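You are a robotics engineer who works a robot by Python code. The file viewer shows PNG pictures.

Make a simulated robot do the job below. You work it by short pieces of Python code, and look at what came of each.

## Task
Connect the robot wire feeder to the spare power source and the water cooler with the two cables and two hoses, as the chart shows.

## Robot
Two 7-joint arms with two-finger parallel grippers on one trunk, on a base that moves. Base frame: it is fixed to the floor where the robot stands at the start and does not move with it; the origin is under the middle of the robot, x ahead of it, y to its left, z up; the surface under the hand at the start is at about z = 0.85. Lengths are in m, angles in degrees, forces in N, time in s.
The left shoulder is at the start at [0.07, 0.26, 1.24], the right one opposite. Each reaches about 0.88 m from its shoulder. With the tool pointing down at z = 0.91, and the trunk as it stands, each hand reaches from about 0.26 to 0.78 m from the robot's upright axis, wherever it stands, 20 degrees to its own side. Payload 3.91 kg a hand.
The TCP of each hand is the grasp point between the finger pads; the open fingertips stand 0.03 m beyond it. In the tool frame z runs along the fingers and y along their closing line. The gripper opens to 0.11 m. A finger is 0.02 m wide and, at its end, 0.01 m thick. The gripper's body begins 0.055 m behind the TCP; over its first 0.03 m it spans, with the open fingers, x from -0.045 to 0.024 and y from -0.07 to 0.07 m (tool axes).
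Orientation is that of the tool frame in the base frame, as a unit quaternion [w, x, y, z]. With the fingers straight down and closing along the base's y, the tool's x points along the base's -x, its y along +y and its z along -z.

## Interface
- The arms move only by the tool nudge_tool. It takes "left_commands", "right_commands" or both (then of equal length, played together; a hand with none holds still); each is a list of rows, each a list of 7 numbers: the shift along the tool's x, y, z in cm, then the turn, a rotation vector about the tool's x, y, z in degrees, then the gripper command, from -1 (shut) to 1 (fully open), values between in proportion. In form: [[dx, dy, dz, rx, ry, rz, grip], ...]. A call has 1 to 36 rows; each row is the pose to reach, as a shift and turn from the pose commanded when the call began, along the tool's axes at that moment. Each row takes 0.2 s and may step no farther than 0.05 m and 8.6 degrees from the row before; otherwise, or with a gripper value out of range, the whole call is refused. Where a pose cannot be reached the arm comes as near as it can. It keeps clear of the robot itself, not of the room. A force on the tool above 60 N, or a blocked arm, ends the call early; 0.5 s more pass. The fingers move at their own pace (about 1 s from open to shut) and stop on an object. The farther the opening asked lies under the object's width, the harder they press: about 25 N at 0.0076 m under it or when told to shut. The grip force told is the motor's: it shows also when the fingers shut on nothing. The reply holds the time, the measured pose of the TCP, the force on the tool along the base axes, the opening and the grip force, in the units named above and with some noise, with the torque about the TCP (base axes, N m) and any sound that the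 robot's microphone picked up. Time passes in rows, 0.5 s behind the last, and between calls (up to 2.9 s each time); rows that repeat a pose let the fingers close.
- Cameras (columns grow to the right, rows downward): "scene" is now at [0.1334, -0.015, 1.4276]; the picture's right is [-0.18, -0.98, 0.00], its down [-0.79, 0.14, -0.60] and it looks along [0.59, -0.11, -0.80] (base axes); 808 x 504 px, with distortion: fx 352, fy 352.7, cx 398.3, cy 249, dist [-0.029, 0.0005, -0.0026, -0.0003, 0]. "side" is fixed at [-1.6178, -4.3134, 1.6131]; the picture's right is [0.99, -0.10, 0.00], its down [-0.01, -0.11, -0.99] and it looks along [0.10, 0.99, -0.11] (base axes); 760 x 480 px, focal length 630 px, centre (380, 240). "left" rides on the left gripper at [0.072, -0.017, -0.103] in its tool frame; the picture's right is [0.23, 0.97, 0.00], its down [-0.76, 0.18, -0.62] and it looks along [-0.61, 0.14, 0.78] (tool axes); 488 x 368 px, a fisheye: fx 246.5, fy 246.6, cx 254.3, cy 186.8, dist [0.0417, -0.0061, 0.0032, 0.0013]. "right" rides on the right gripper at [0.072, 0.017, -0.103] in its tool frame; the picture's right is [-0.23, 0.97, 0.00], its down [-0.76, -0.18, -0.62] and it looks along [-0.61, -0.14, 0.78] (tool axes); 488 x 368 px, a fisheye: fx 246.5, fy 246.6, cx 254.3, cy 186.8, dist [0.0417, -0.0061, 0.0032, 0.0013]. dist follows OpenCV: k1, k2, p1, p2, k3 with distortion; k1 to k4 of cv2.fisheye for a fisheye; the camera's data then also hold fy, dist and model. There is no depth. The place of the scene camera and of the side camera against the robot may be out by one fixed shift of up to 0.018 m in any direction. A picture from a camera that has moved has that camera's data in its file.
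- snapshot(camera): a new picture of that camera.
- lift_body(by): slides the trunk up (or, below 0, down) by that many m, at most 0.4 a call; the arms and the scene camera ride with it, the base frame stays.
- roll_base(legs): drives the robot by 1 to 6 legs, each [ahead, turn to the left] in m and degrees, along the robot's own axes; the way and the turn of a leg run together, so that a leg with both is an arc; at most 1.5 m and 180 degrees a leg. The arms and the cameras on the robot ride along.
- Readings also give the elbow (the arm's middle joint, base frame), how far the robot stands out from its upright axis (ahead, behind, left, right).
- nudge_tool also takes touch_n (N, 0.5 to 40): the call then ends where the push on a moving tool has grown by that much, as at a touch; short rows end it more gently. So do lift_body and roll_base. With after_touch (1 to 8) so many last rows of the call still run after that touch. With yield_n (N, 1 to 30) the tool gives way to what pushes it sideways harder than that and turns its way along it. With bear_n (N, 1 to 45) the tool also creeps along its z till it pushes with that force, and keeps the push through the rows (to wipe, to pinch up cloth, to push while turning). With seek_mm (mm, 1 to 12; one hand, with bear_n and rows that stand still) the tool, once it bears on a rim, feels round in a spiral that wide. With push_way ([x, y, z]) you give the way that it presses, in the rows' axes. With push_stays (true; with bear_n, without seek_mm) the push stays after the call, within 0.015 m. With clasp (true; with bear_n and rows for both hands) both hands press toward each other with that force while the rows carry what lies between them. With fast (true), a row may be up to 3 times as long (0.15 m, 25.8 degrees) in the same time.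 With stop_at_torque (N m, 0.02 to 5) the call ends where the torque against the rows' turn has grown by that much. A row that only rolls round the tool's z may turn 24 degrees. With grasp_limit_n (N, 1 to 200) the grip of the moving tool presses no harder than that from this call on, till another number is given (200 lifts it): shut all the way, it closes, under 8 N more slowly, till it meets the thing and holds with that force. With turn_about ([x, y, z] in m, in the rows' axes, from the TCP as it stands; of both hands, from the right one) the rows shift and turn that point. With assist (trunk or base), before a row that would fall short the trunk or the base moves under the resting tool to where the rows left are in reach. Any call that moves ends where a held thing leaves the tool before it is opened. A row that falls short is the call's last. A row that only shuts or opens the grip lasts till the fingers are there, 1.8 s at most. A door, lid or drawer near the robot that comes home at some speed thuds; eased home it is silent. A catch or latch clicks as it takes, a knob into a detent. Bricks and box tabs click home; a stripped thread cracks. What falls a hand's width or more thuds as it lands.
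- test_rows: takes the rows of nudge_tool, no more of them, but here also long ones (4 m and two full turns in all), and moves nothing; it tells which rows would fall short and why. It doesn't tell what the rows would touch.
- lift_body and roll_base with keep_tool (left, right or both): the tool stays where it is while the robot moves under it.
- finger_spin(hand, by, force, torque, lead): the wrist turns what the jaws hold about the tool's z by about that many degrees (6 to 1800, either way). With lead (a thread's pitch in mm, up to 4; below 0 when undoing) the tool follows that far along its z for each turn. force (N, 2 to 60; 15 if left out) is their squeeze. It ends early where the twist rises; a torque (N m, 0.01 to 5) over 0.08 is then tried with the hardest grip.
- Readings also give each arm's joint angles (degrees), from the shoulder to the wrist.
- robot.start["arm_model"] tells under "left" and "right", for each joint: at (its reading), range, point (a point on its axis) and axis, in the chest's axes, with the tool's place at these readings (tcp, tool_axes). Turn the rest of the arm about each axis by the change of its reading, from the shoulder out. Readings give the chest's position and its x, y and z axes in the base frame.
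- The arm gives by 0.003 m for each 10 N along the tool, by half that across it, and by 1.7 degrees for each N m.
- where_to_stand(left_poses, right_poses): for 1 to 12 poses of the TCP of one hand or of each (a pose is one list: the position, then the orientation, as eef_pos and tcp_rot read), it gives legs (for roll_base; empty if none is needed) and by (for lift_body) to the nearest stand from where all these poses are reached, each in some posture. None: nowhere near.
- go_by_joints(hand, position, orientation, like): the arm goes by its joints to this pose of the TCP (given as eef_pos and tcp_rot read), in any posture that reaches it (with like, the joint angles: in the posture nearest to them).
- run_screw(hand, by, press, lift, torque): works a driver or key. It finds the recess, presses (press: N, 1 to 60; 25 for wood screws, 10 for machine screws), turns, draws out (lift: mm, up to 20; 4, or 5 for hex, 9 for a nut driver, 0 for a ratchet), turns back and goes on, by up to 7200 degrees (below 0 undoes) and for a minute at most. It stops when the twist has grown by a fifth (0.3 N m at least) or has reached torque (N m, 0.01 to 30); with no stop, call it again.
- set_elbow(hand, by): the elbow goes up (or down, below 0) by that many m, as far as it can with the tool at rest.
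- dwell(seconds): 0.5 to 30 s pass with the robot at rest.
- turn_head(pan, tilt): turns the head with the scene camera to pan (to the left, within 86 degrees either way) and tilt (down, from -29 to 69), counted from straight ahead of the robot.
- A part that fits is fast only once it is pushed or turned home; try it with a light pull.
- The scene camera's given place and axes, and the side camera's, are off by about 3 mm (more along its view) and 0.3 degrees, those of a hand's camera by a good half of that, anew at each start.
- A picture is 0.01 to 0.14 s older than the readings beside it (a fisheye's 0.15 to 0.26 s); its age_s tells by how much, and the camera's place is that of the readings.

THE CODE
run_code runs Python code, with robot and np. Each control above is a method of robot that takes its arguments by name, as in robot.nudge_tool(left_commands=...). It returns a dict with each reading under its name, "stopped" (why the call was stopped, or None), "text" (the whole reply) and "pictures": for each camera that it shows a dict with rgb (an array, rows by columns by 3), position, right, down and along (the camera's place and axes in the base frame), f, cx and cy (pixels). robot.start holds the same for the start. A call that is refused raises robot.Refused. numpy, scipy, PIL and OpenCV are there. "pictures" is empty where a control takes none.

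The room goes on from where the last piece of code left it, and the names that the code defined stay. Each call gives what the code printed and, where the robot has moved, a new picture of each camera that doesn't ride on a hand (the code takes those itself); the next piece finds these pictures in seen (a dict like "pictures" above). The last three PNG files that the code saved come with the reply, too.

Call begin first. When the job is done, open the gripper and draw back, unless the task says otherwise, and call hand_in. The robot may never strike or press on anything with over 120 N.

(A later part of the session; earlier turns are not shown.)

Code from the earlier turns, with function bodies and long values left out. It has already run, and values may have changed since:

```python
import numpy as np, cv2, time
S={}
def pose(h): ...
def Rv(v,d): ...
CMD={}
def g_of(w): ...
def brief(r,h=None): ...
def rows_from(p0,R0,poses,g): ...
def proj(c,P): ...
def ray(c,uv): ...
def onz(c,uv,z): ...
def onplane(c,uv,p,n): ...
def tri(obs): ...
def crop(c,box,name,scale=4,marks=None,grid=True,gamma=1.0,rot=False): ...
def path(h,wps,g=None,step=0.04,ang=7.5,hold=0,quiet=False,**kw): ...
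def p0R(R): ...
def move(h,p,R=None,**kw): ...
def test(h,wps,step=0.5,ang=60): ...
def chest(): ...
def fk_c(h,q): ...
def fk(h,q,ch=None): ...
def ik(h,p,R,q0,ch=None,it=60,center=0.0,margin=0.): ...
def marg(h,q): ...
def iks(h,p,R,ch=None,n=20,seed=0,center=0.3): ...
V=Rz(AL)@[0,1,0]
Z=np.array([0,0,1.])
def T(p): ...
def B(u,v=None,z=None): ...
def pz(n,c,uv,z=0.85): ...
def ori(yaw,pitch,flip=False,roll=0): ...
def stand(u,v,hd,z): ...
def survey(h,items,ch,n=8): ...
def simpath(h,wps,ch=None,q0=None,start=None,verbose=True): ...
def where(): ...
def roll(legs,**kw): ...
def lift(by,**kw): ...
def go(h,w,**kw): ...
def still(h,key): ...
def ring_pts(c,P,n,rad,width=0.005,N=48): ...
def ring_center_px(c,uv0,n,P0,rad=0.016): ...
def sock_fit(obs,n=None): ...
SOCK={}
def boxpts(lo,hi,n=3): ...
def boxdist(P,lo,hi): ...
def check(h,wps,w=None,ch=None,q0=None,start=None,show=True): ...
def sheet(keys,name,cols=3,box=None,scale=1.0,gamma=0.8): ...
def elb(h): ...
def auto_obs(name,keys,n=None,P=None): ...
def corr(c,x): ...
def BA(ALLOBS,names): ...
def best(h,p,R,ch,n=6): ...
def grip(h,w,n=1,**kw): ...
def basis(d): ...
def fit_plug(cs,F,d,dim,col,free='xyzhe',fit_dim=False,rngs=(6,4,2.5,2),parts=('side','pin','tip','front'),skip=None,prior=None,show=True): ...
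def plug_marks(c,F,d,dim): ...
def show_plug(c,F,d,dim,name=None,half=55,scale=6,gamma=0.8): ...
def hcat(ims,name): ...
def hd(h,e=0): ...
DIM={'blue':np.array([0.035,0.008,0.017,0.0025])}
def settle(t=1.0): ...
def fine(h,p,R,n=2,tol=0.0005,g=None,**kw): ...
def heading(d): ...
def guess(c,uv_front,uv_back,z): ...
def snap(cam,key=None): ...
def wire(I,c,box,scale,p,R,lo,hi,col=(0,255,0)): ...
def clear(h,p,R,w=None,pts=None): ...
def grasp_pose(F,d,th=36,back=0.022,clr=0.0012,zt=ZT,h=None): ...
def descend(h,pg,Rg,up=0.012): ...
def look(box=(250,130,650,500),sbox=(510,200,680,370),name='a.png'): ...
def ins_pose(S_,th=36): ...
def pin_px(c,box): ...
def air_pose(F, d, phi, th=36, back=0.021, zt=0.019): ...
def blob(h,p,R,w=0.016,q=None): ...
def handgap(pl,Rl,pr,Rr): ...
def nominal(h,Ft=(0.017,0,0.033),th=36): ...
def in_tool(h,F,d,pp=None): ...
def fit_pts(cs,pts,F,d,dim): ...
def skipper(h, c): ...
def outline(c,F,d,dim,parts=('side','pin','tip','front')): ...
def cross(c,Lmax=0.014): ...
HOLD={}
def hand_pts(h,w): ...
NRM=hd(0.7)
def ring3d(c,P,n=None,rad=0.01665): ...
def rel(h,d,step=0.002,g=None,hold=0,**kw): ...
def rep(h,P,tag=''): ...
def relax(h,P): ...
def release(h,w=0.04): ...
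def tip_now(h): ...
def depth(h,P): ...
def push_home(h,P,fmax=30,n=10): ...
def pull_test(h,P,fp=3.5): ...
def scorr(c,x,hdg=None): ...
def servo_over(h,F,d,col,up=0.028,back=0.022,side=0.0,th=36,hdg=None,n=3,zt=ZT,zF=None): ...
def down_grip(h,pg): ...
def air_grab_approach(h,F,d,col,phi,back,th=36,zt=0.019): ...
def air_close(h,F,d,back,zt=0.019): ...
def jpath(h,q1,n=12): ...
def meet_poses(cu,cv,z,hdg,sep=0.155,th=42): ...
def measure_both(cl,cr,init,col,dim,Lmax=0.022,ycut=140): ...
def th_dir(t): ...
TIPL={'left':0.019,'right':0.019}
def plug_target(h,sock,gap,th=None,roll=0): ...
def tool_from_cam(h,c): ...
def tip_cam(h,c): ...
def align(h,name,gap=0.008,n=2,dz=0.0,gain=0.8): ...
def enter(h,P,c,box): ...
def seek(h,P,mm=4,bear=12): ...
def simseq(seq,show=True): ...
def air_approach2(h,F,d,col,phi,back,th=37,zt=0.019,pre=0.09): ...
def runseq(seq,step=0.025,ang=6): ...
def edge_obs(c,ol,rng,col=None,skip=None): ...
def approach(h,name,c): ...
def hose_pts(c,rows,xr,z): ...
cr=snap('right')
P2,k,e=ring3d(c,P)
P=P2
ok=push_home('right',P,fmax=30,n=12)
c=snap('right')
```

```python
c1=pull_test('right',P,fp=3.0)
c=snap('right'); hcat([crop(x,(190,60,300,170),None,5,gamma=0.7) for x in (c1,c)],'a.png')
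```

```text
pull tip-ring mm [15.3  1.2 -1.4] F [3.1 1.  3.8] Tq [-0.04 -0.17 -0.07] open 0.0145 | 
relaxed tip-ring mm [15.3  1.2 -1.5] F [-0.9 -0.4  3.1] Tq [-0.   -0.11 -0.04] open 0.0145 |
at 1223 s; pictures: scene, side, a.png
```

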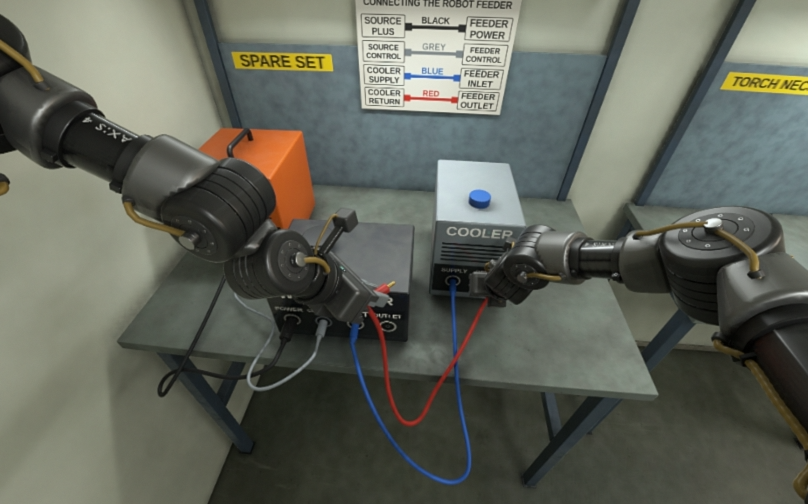

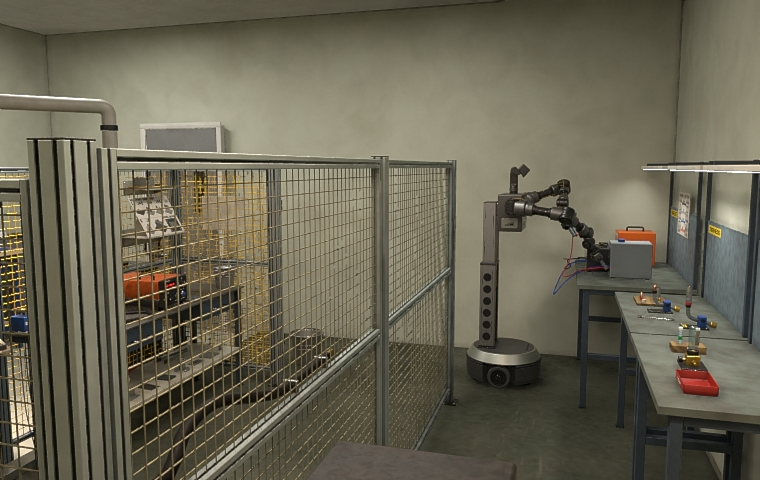

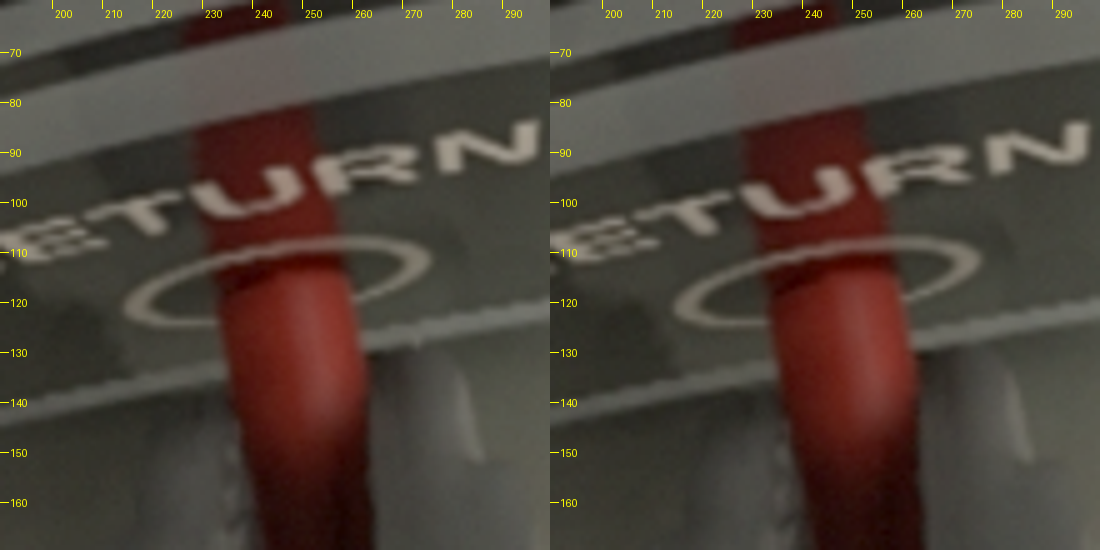

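```python
release('right',0.044)
c=snap('right')
R=pose('right')[1]
w=[(B(0.33,0.0,1.08),R),(B(0.30,-0.08,1.25),ori(25,40))]
check('right',w)
go('right',w[:1],step=0.012,touch_n=8,quiet=True); go('right',w[1:],step=0.025,ang=6); elb('right')
cs=snap('scene')
hcat([crop(c,(100,0,360,220),None,2.9,gamma=0.7),crop(cs,(220,130,680,480),None,1.82,gamma=0.8)],'a.png')
st0=where()
for hd_ in (st0[2],-12,-20):
  ch=stand(st0[0],st0[1],hd_,1.3376)
  for ro in (0,-10,-20):
    out=[]
    for gap in (0.05,-0.0172):
        p,R=plug_target('left',SOCK['outlet'],gap,roll=ro)
        q=best('left',p,R,ch); out.append(None if q is None else (q.round(0),round(marg('left',q))))
    print(hd_,ro,out,[(a,b+'/'+c) for a,b,c in clear('left',p,R,0.016)[:2]])
```

```text
t=1224.1 stopped=None
  right p=[0.3835, -0.1294, 0.9311] q=[0.053, 0.938, -0.172, 0.297] F=[-0.4, 0.7, 0.6] T=[-0.04, -0.02, 0.01] open=0.0445 gf=0.0 j=[85.5, 10.9, -124.4, 69.8, -36.3, -22.6, -33.5]
  >> right joints allow a turn about the tool's z of: [360.0, -150.0]
opening 0.0445 gf 0.0
None
clearance [(0.037, 'finger/cooler'), (0.057, 'cam/cooler'), (0.074, 'body/cooler'), (0.089, 'wrist/cooler')] q [111.  47. -96. 112. -62.  -7. -52.]
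t=1234.6 stopped=None
  right p=[0.2513, -0.1856, 1.2488] q=[-0.013, 0.94, 0.033, 0.338] F=[0.0, 0.5, -0.5] T=[-0.02, -0.02, 0.0] open=0.0445 gf=0.2 j=[121.6, 45.4, -112.5, 111.4, -51.1, -4.1, -50.5]
  >> right joints allow a turn about the tool's z of: [220.0, -130.0]
right j [121.6, 45.4, -112.5, 111.4, -51.1, -4.1, -50.5] elbow [ 0.005 -0.338  1.474] left extent v 0.684
-2.8999999999999986 0 [(array([ 28.,  18., -61., 113., -16., -94., -98.]), 21), (array([  30.,   15.,  -61.,  103.,   16.,  -87., -131.]), 28)] [(0.003, 'finger/feeder'), (0.042, 'cam/feeder')]
-2.8999999999999986 -10 [(array([ 23.,  19., -51., 115., -32., -85., -86.]), 29), (array([  21.,   13.,  -43.,  105.,   -5.,  -80., -121.]), 35)] [(0.003, 'finger/feeder'), (0.037, 'cam/feeder')]
-2.8999999999999986 -20 [(array([ 55.,  29., -90., 116., -41., -69., -32.]), 28), (array([ 56.,  28., -87., 105., -36., -59., -41.]), 39)] [(0.003, 'finger/feeder'), (0.031, 'cam/feeder')]
-12 0 [(array([ 15.,  18., -38., 119., -44., -99., -84.]), 16), (array([  30.,   26.,  -66.,  110.,   31.,  -91., -133.]), 24)] [(0.003, 'finger/feeder'), (0.042, 'cam/feeder')]
-12 -10 [(array([ 15.,  23., -38., 122., -45., -88., -76.]), 22), (array([  15.,   21.,  -40.,  113.,    5.,  -82., -125.]), 31)] [(0.003, 'finger/feeder'), (0.037, 'cam/feeder')]
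-12 -20 [(array([ 53.,  38., -91., 123., -42., -74., -25.]), 21), (array([ 21.,  29., -39., 113., -36., -69., -75.]), 31)] [(0.003, 'finger/feeder'), (0.031, 'cam/feeder')]
-20 0 [(array([   8.,   22.,  -30.,  125.,  -44., -100.,  -83.]), 15), (array([  19.,   31.,  -47.,  117.,   -2.,  -93., -108.]), 22)] [(0.003, 'finger/feeder'), (0.042, 'cam/feeder')]
-20 -10 [(array([  6.,  26., -28., 127., -47., -90., -73.]), 17), (array([ 12.,  23., -19., 117., -58., -83., -72.]), 26)] [(0.003, 'finger/feeder'), (0.037, 'cam/feeder')]
-20 -20 [(array([  29.,   42.,  -89.,  128.,   64.,  -77., -126.]), 16), (array([ 14.,  37., -35., 119., -35., -70., -69.]), 25)] [(0.003, 'finger/feeder'), (0.031, 'cam/feeder')]
at 1235 s; pictures: scene, side, a.png
```

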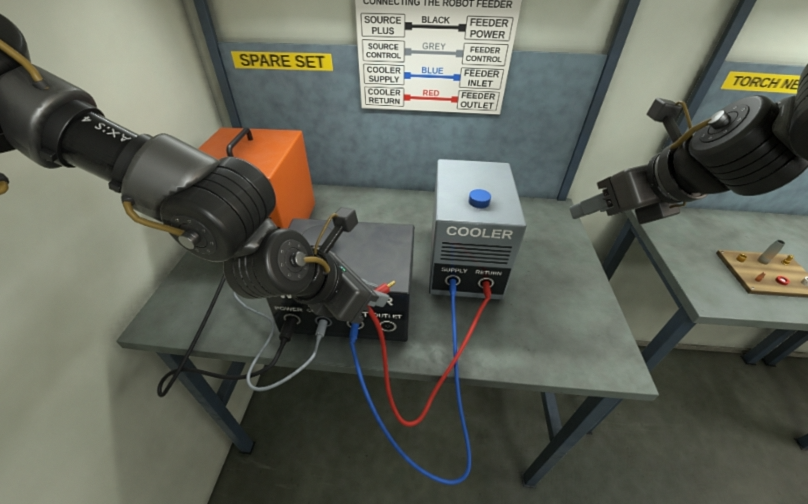

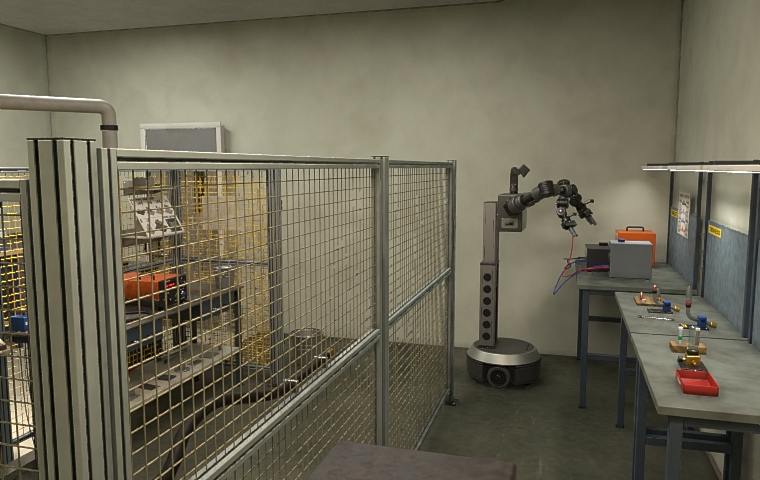

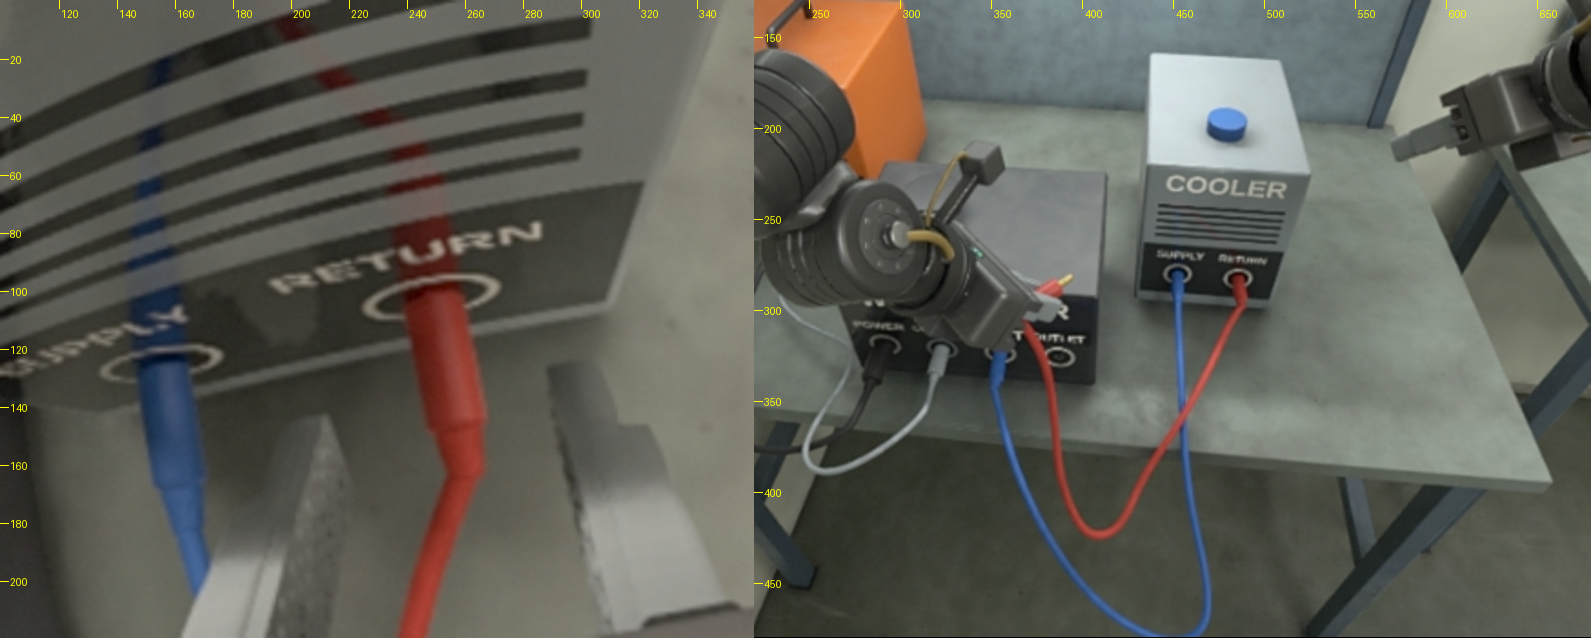

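```python
p,R=plug_target('left',SOCK['outlet'],0.03,roll=-12)
p2,_=plug_target('left',SOCK['outlet'],-0.0172,roll=-12)
w=[(B(0.20,0.25,1.03),Rv(NRM,-12)@ori(-20,39)),(B(0.20,0.247,0.97),R),(p,R),(p2,R)]
simseq([('left',a,b) for a,b in w]); check('left',w,w=0.015); test('left',w,step=0.05,ang=15)
CMD['left']=None
go('left',w[:3],step=0.01,ang=4,touch_n=8); settle(1); elb('left')
cl=snap('left'); cs=snap('scene')
hcat([crop(cs,(200,150,600,470),None,2.0,gamma=0.8),crop(cl,(120,0,400,220),None,2.9,gamma=0.75,marks=proj(cl,[SOCK['outlet'],tip_cam('left',cl)]))],'a.png')
```

```text
left [0.2  0.25 1.03] [  83.   27. -105.  128.  -54.  -56.  -19.] marg 11 err 0.000 gap 0.295 dist 0.41 elbow [0.14 0.58 1.28] (0.06, 'finger', 'feeder')
left [0.2  0.25 0.97] [  84.   11. -116.  118.  -73.  -57.   26.] marg 11 err 0.000 gap 0.315 dist 0.44 elbow [0.17 0.47 1.28] (0.063, 'finger', 'feeder')
left [0.21 0.25 0.93] [  75.   16. -111.  111.  -62.  -62.    4.] marg 16 err 0.000 gap 0.331 dist 0.47 elbow [0.15 0.5  1.22] (0.048, 'finger', 'table')
left [0.26 0.25 0.93] [  71.   20. -102.  103.  -52.  -58.  -16.] marg 28 err 0.000 gap 0.324 dist 0.46 elbow [0.14 0.53 1.21] (0.003, 'finger', 'feeder')
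clearance [(0.003, 'finger/feeder'), (0.035, 'cam/feeder'), (0.043, 'body/feeder'), (0.046, 'finger/table')] q [  74.   19. -108.  104.  -50.  -56.  -12.]
every row is in reach
t=1243.8 stopped=None
  left p=[0.2847, 0.1501, 0.9296] q=[0.156, 0.931, -0.137, 0.3] F=[-0.1, 0.4, 0.1] T=[0.02, -0.05, -0.06] open=0.0142 gf=24.5 j=[84.4, 9.5, -125.1, 112.0, -54.7, -57.4, 14.5]
  >> left joints allow a turn about the tool's z of: [200.0, -360.0]
left j [84.4, 9.5, -125.1, 112.0, -54.7, -57.4, 14.5] elbow [0.168 0.467 1.277] left extent v 0.561
at 1245 s; pictures: scene, side, a.png
```

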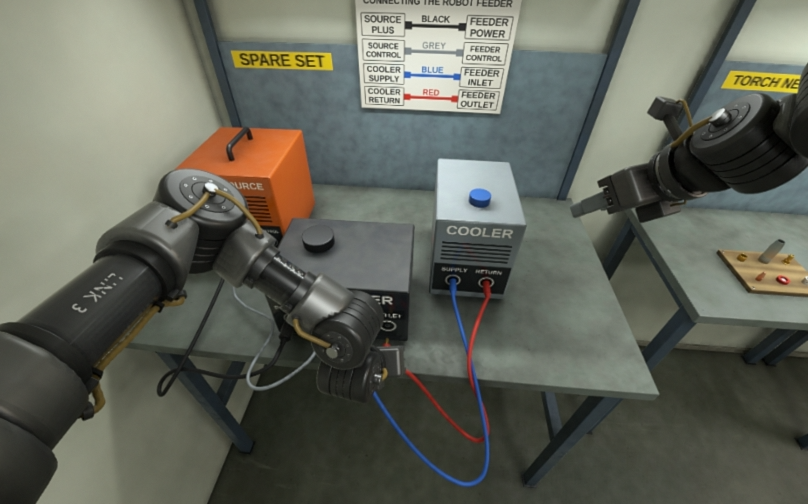

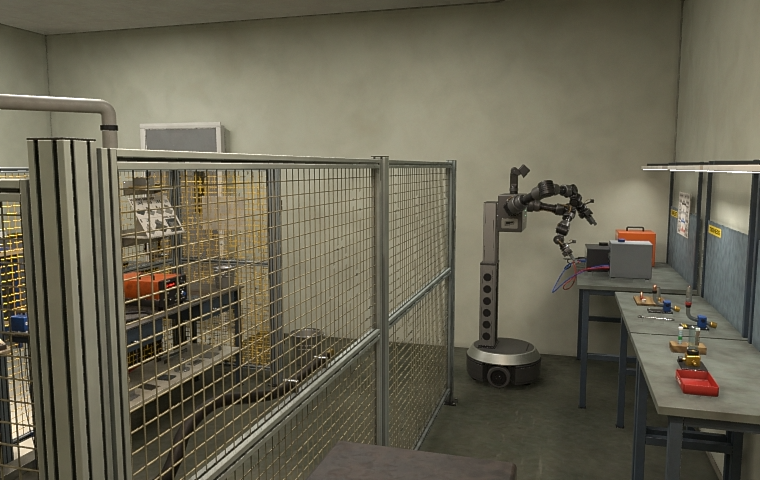

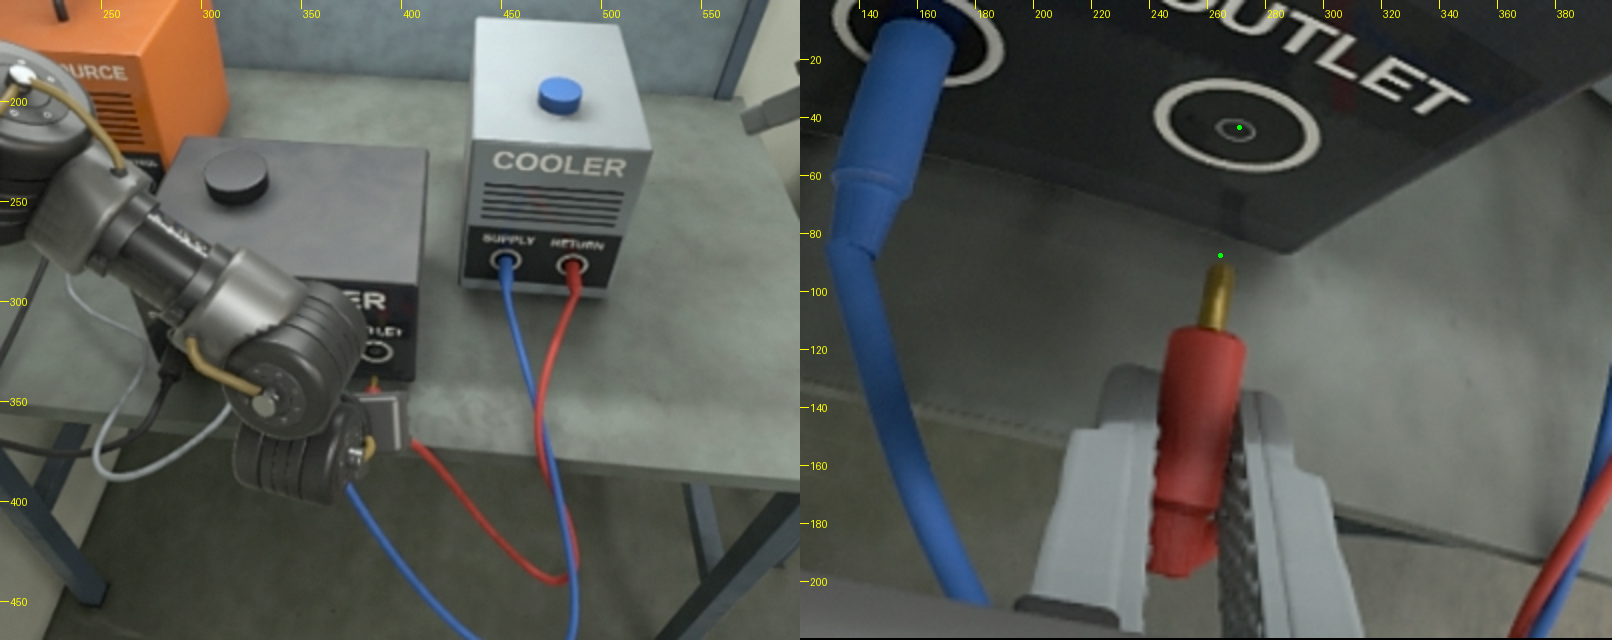

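```python
TIPL['left']=0.016
P,c=approach('left','outlet',cl)
```

```text
[ 0.5 -0.  -1.6] 72 0.06139644236741482
[-20.9  -1.3   2. ]
ring-map [-1.1  1.1 -0.1] 72 0.05 err [-3.5  0.6 -0.4]
at 1247 s; pictures: scene, side, a.png
```

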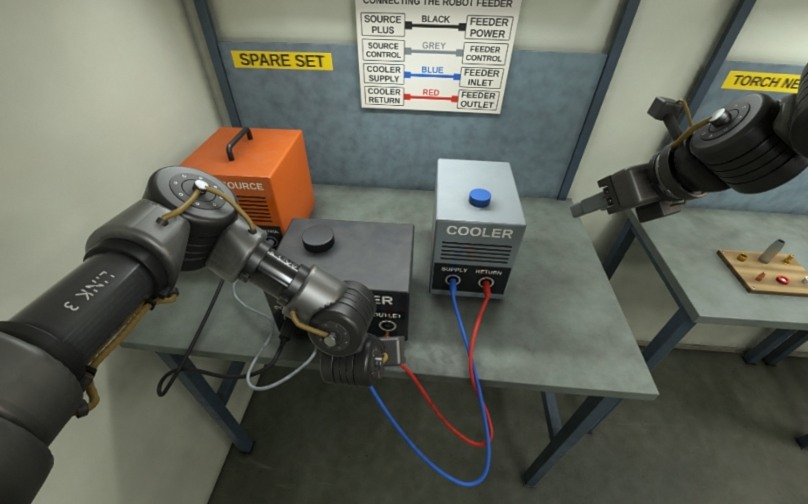

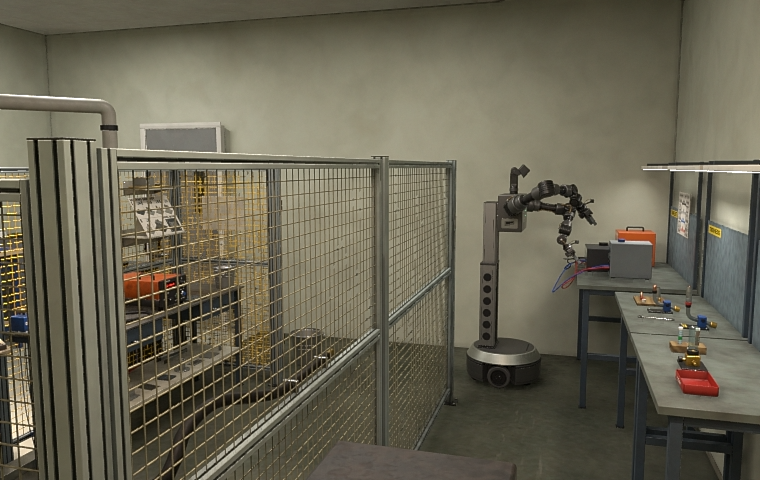

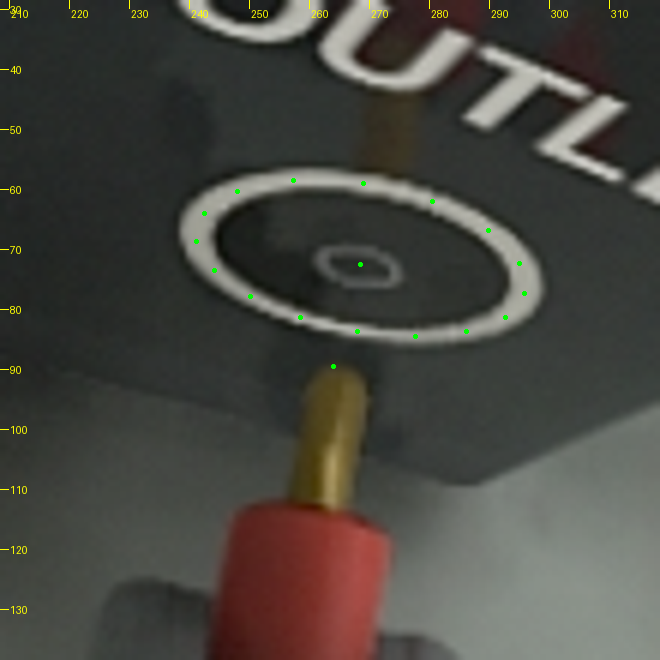

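```python
r=enter('left',P,c,(210,40,320,150))
```

```text
tip-ring mm [ 0.7 -0.6  1.1] F [-1.3  1.4  1.5] Tq [ 0.02 -0.08 -0.04] open 0.0142 |
at 1252 s; pictures: scene, side, a.png
```

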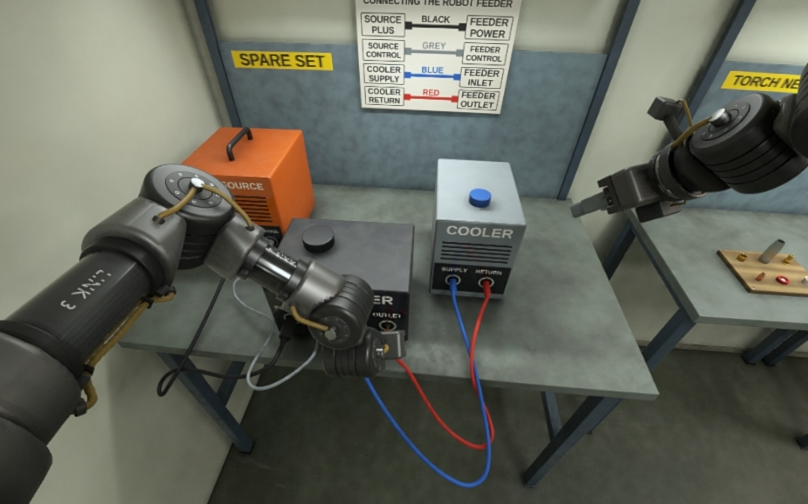

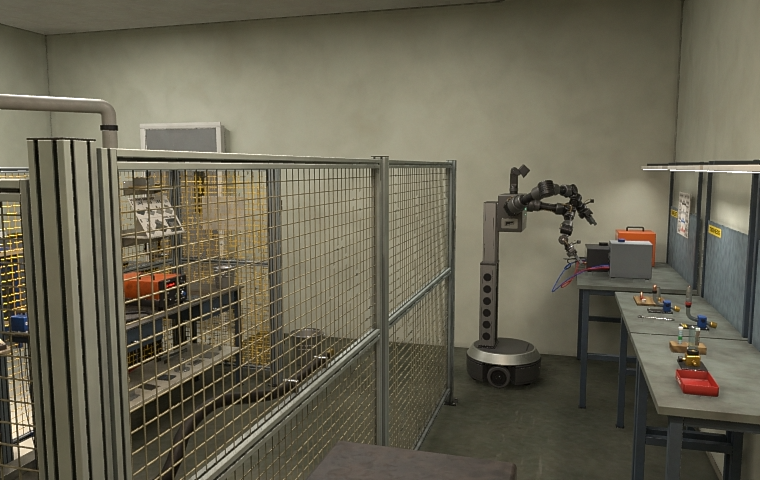

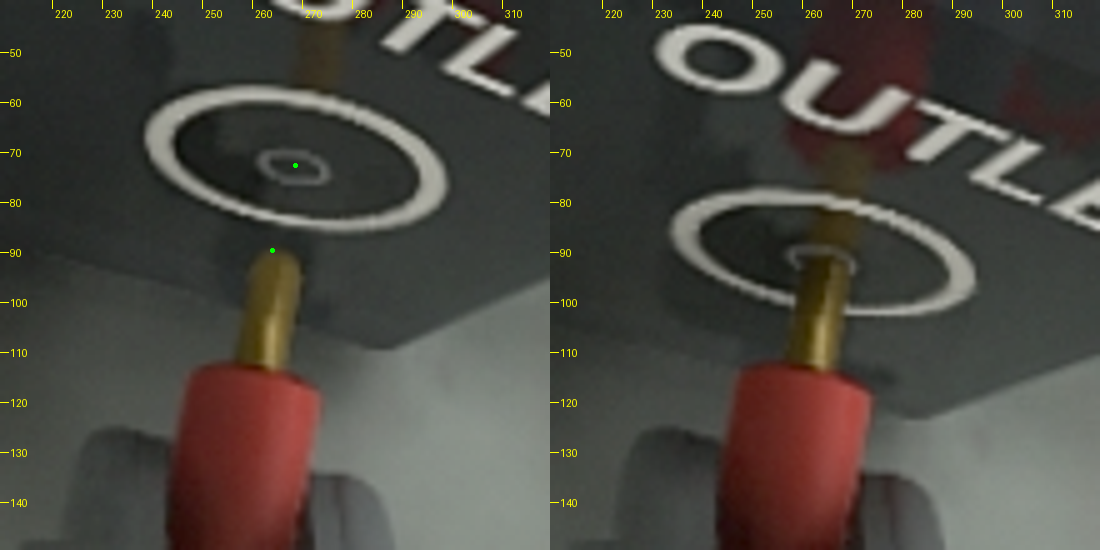

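```python
r=rel('left',NRM*0.005,step=0.001,touch_n=8,hold=2); rep('left',P)
if depth('left',P)>0.003 and not r['stopped']:
    ok=push_home('left',P,fmax=30,n=12); print(ok)
c=snap('left'); crop(c,(210,60,320,170),'a.png',6,gamma=0.7)
```

```text
tip-ring mm [5.  0.5 2. ] F [-2.2  3.4  4.3] Tq [ 0.05 -0.16  0.05] open 0.0142 | 
 tip-ring mm [ 9.3 -1.2  1.9] F [-2.8  2.4  5.1] Tq [-0.01 -0.13  0.08] open 0.0142 | 
 tip-ring mm [10.   0.3  2.3] F [-5.2  2.8  2.8] Tq [-0.01 -0.07  0.03] open 0.0142 | 
 tip-ring mm [12.1 -0.4  2.5] F [-9.6  2.7  5.7] Tq [ 0.02 -0.12  0.04] open 0.0142 | 
 tip-ring mm [12.1 -0.3  2. ] F [-12.1   2.7   4. ] Tq [ 0.02 -0.1   0.04] open 0.0142 | 
 tip-ring mm [15.5  0.2  2.9] F [-10.5   3.5   4.5] Tq [ 0.   -0.06  0.05] open 0.0142 | heard: snap
home tip-ring mm [15.2 -0.4  2.2] F [-17.5   4.9   6. ] Tq [ 0.03 -0.03  0.06] open 0.0142 | 
True
at 1261 s; pictures: scene, side, a.png
```

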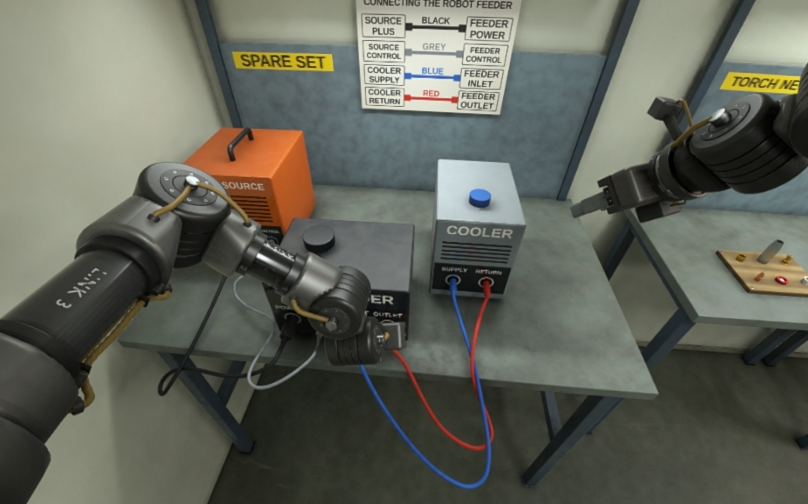

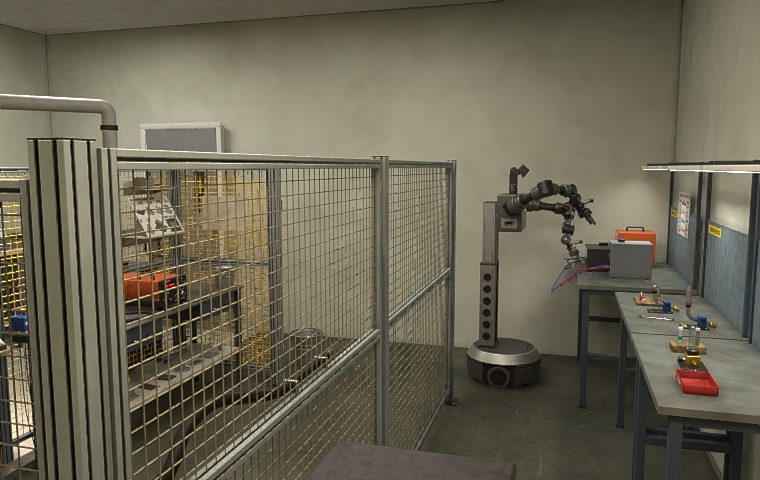

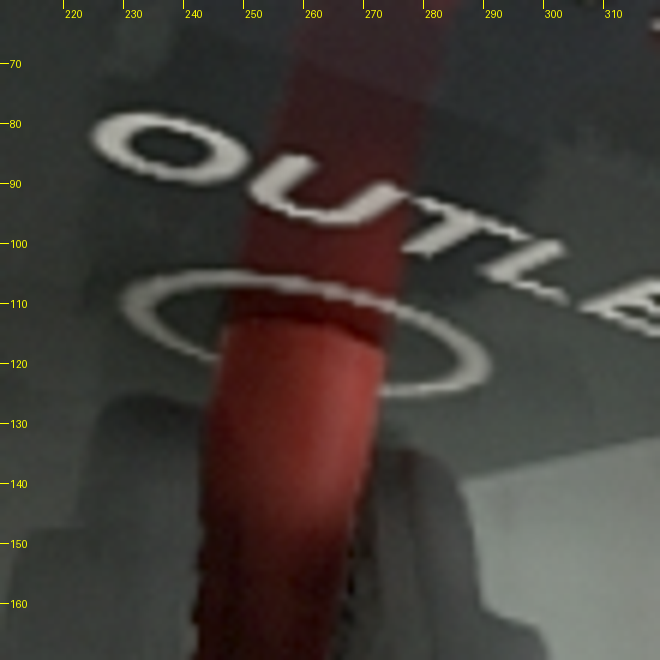

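```python
c1=pull_test('left',P,fp=3.0)
c=snap('left'); hcat([crop(x,(210,60,320,170),None,5,gamma=0.7) for x in (c1,c)],'a.png')
```

```text
pull tip-ring mm [16.2 -0.   2.4] F [3.5 3.1 5.4] Tq [-0.02 -0.15  0.02] open 0.0142 | 
relaxed tip-ring mm [16.3 -0.   2.3] F [-2.7  2.   4.8] Tq [ 0.01 -0.16  0.02] open 0.0142 |
at 1271 s; pictures: scene, side, a.png
```

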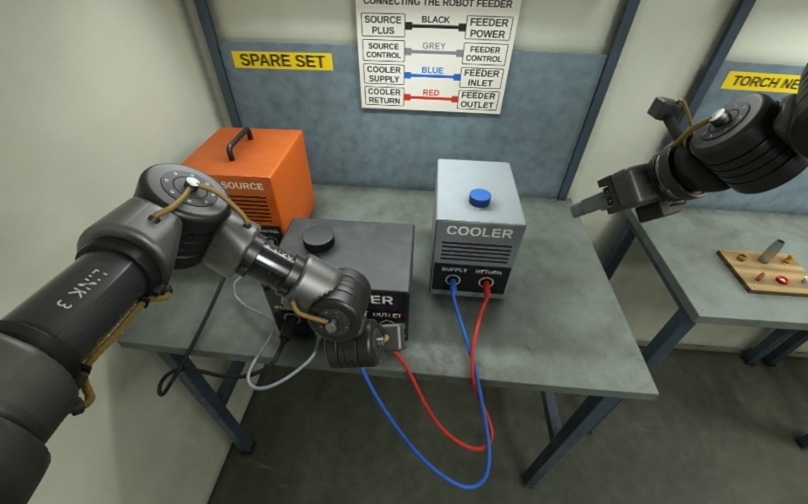

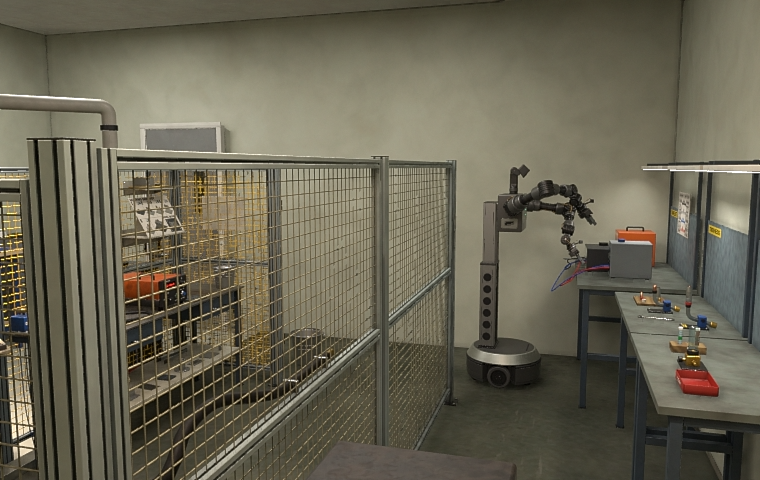

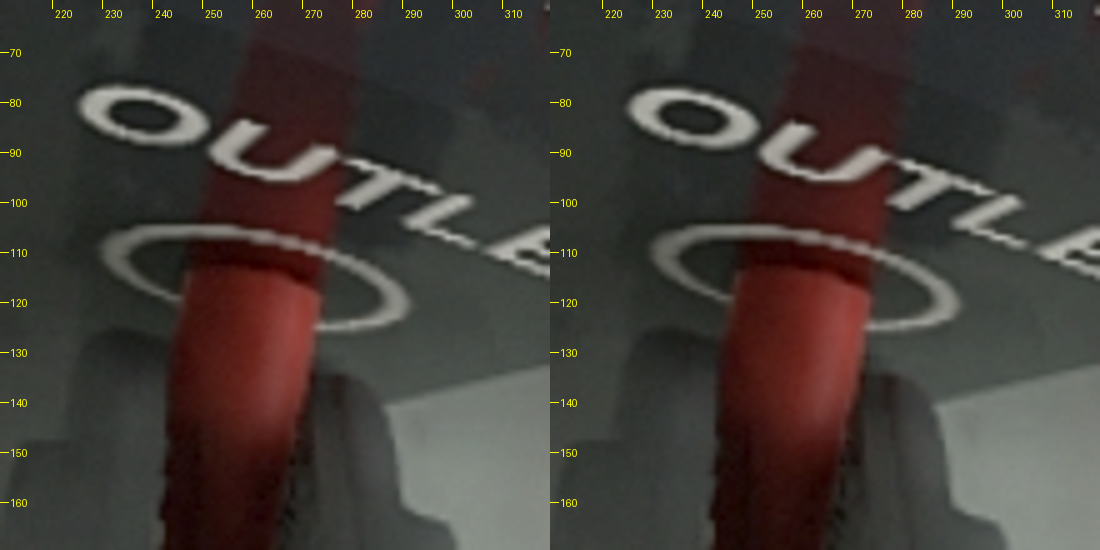

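```python
release('left',0.044)
c=snap('left')
R=pose('left')[1]
w=[(B(0.215,0.26,1.02),R),(B(0.20,0.40,1.03),ori(0.7,38))]
simpath('left',w); check('left',w)
go('left',w,step=0.012,touch_n=8); elb('left'); settle(0.8)
c2=snap('left')
hcat([crop(c,(130,0,370,220),None,2.9,gamma=0.7),crop(c2,(40,0,460,260),None,2.45,gamma=0.7)],'a.png')
```

```text
t=1272.2 stopped=None
  left p=[0.3315, 0.1351, 0.9295] q=[0.156, 0.931, -0.138, 0.301] F=[-0.1, -0.8, -0.2] T=[-0.01, 0.01, 0.0] open=0.0442 gf=0.2 j=[85.4, 12.6, -125.3, 104.6, -43.0, -51.4, -0.3]
  >> left joints allow a turn about the tool's z of: [180.0, -360.0]
opening 0.0442 gf 0.1
None
   [0.215 0.26  1.02 ] [  94.   12. -118.  123.  -71.  -50.   28.] minmarg 13 err [0.    0.007] elbow [0.17 0.48 1.34]
   [0.2  0.4  1.03] [ 100.   25. -128.  134.  -73.  -51.   24.] minmarg 10 err [0.   0.01] elbow [0.15 0.56 1.38]
clearance [(0.036, 'finger/feeder'), (0.08, 'body/feeder'), (0.108, 'cam/feeder'), (0.108, 'wrist/feeder')] q [ 100.   25. -128.  134.  -73.  -51.   24.]
t=1283.4 stopped=None
  left p=[0.3324, 0.2987, 1.0281] q=[0.058, 0.932, -0.169, 0.316] F=[-0.2, -0.4, -0.2] T=[-0.01, 0.01, 0.03] open=0.0442 gf=0.1 j=[100.5, 25.0, -128.0, 134.0, -72.7, -50.8, 23.3]
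  >> left joints allow a turn about the tool's z of: [190.0, -150.0]
left j [100.5, 25.0, -128.0, 134.0, -72.7, -50.8, 23.3] elbow [0.147 0.565 1.377] left extent v 0.665
at 1284 s; pictures: scene, side, a.png
```

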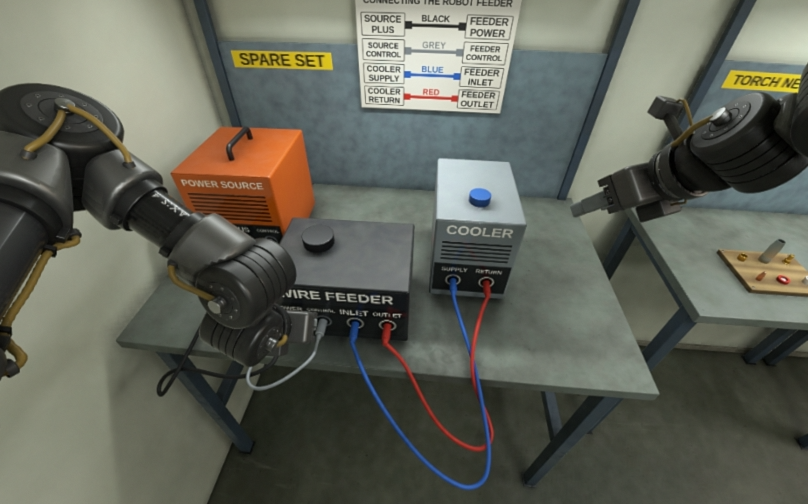

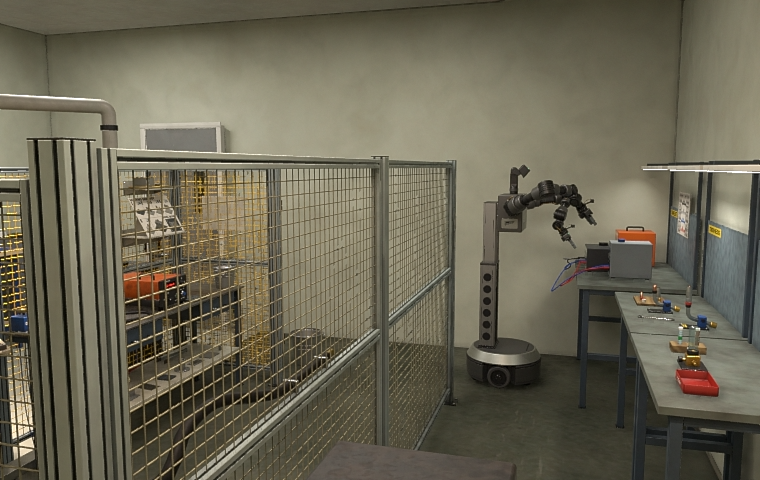

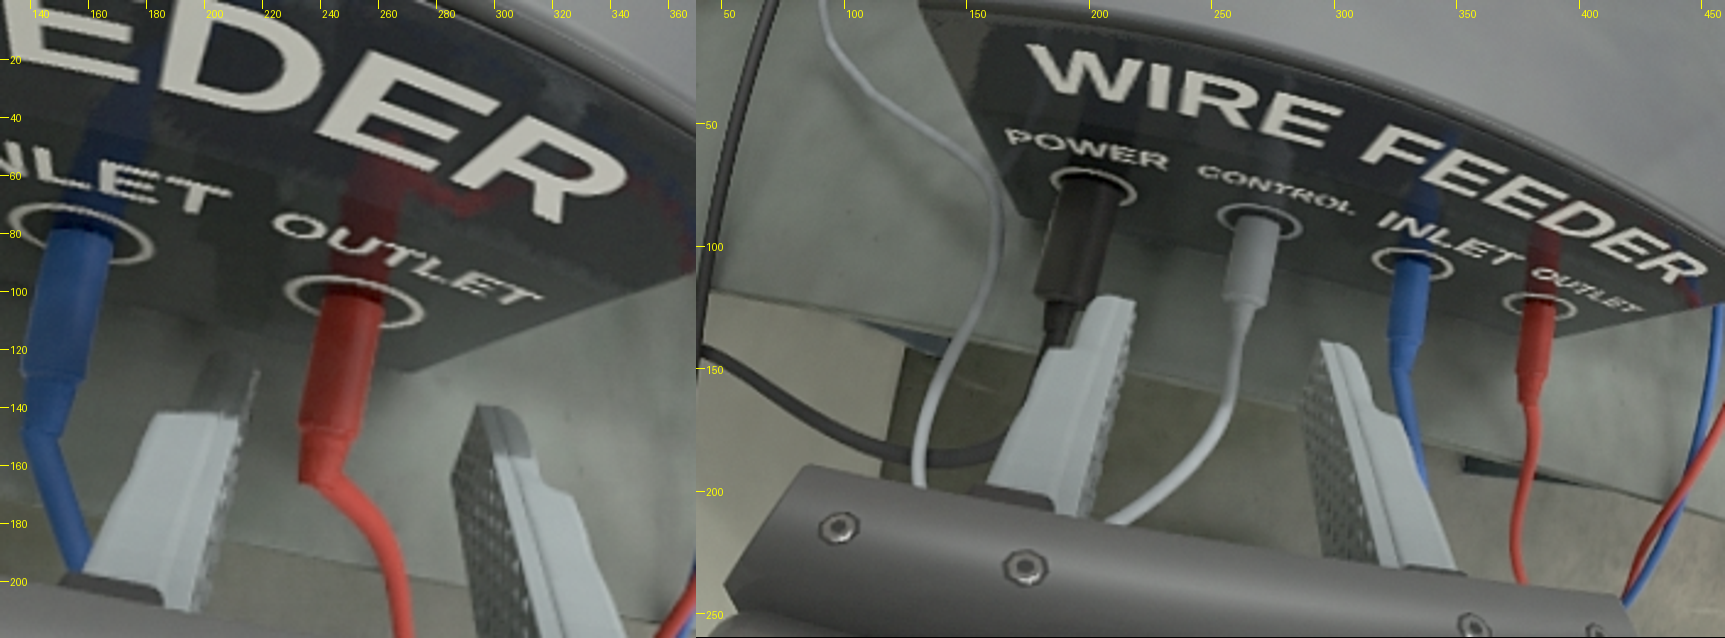

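```python
R=ori(0.7,36); Fp=SOCK['power']
pg=Fp-NRM*0.028-R[:,2]*0.019-R[:,1]*0.0008
w=[(pg+Z*0.06-NRM*0.015,R),(pg+Z*0.035,R)]
simpath('left',w+[(pg,R)]); check('left',w+[(pg,R)],w=0.046)
go('left',w,step=0.01,ang=4,touch_n=6,g=g_of(0.046)); settle(0.8)
c=snap('left')
F,d,_=fit_plug([c],Fp,NRM,DIM['black'],'black',free='xy',parts=('side',),rngs=(4,2.5,2),prior=lambda F2,d2:[(F2-Fp)@NRM*1000,(F2-Fp)[2]*1000]+list((d2-NRM)*100))
print((T(F-Fp)*1000).round(1))
crop(c,(160,40,350,220),'a.png',4,gamma=0.6,marks=proj(c,[o[0] for o in outline(c,F,d,DIM['black'],('side',))]))
```

```text
[0.235 0.454 0.992] [  86.   46. -112.  123.  -60.  -51.  -17.] minmarg 15 err [0.    0.006] elbow [0.09 0.68 1.3 ]
   [0.25  0.454 0.967] [  78.   47. -105.  118.  -55.  -51.  -28.] minmarg 26 err [0.    0.002] elbow [0.08 0.69 1.27]
   [0.25  0.454 0.932] [  70.   48. -101.  114.  -48.  -54.  -38.] minmarg 30 err [0. 0.] elbow [0.06 0.69 1.23]
clearance [(0.013, 'finger/feeder'), (0.046, 'cam/feeder'), (0.05, 'body/feeder'), (0.051, 'finger/table')] q [  72.   47. -104.  114.  -47.  -54.  -37.]
t=1288.8 stopped=None
  left p=[0.3989, 0.3291, 0.9649] q=[0.054, 0.936, -0.17, 0.303] F=[0.0, -0.5, -0.8] T=[0.02, -0.01, 0.0] open=0.0458 gf=0.1 j=[89.5, 42.3, -123.9, 117.6, -45.3, -49.7, -23.0]
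  >> left joints allow a turn about the tool's z of: [150.0, -200.0]
F [0.2895 0.4539 0.9162] head 0.3 elev 0.0 dim [0.05   0.013  0.019  0.0054] n 19 med 1.01
[0.  0.5 0. ]
at 1290 s; pictures: scene, side, a.png
```

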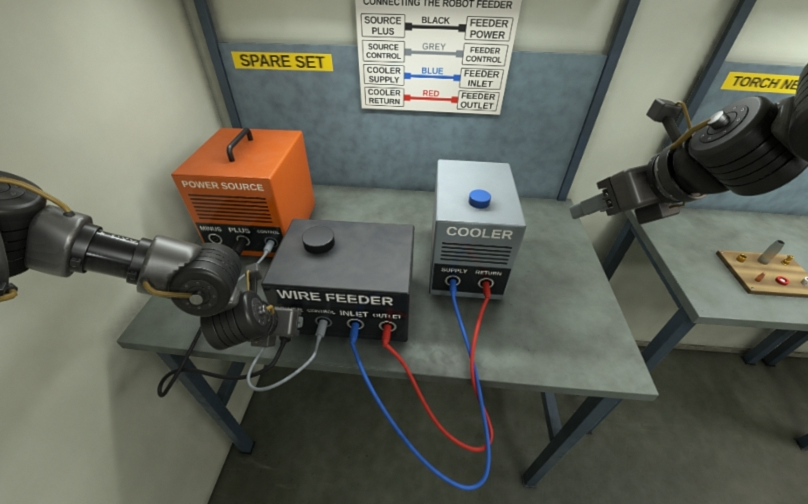

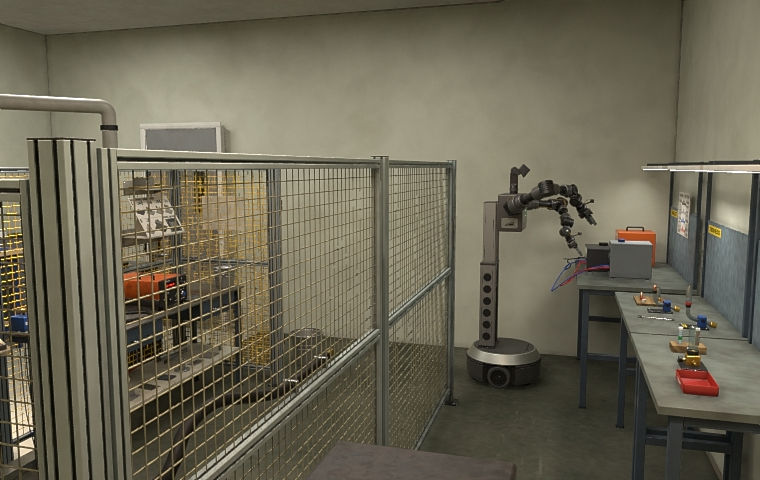

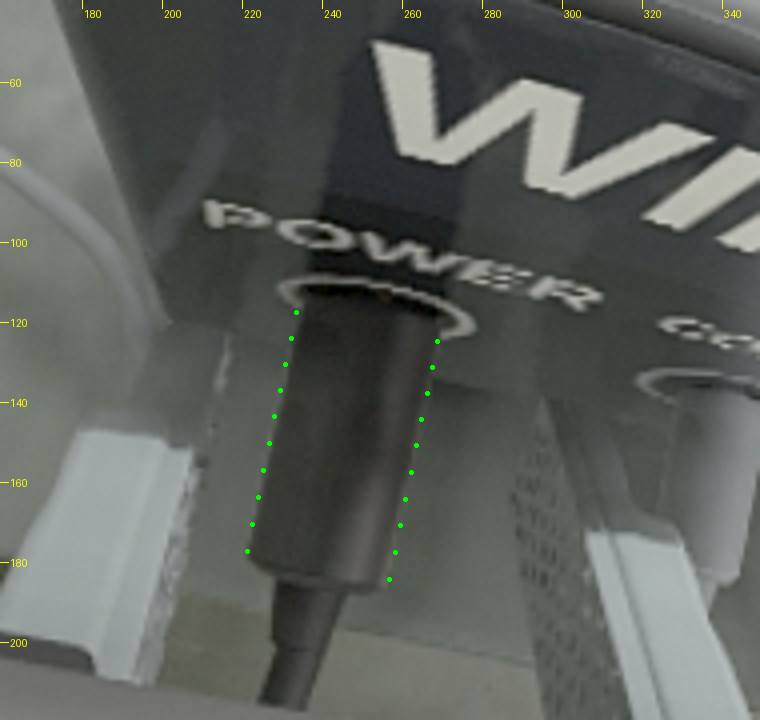

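```python
pg=F-NRM*0.028-R[:,2]*0.019-R[:,1]*0.0008
r=rel('left',pg-pose('left')[0],step=0.004,touch_n=5,hold=2); print(r['stopped'],(T(pose('left')[0]-pg)*1000).round(1))
c0=still('left',None)
grip('left',0); settle(0.5)
p,R_=pose('left'); HOLD['left']=(R_.T@(F-p),R_.T@NRM); TIPL['left']=0.019
rep('left',F,'gripped'); c1=snap('left')
for i in range(5):
    r=rel('left',NRM*0.002,step=0.001,hold=3); rep('left',F,'push')
    if -np.array(S['left_wrist_force'])@NRM>12 or 'heard' in r['text']: break
c2=snap('left')
hcat([crop(x,(215,75,305,165),None,6,gamma=0.55) for x in (c0,c1,c2)],'a.png')
```

```text
None [ 1.3  0.6 -2.1]
t=1293.2 stopped=None
  left p=[0.4008, 0.3305, 0.9295] q=[0.055, 0.935, -0.172, 0.304] F=[1.7, -1.1, 0.1] T=[0.01, -0.05, -0.1] open=0.0246 gf=24.7 j=[84.4, 42.5, -124.4, 113.5, -37.1, -51.1, -30.9]
  >> left joints allow a turn about the tool's z of: [150.0, -220.0]
gripped tip-ring mm [19.  0.  0.] F [1.4 0.1 1.2] Tq [ 0.02 -0.03 -0.1 ] open 0.0245 | 
push tip-ring mm [18.9 -0.  -0.1] F [-1.5 -0.5  0.6] Tq [-0.03  0.1  -0.07] open 0.0245 | 
push tip-ring mm [19.   0.1 -0. ] F [-8.5  0.1 -0.4] Tq [-0.02  0.07 -0.11] open 0.0245 | 
push tip-ring mm [19.   0.  -0.1] F [-9.5 -0.3 -0.2] Tq [-0.03  0.08 -0.16] open 0.0245 | 
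push tip-ring mm [19.1 -0.  -0.1] F [-13.1  -0.5  -0.7] Tq [-0.03  0.15 -0.12] open 0.0245 |
at 1298 s; pictures: scene, side, a.png
```

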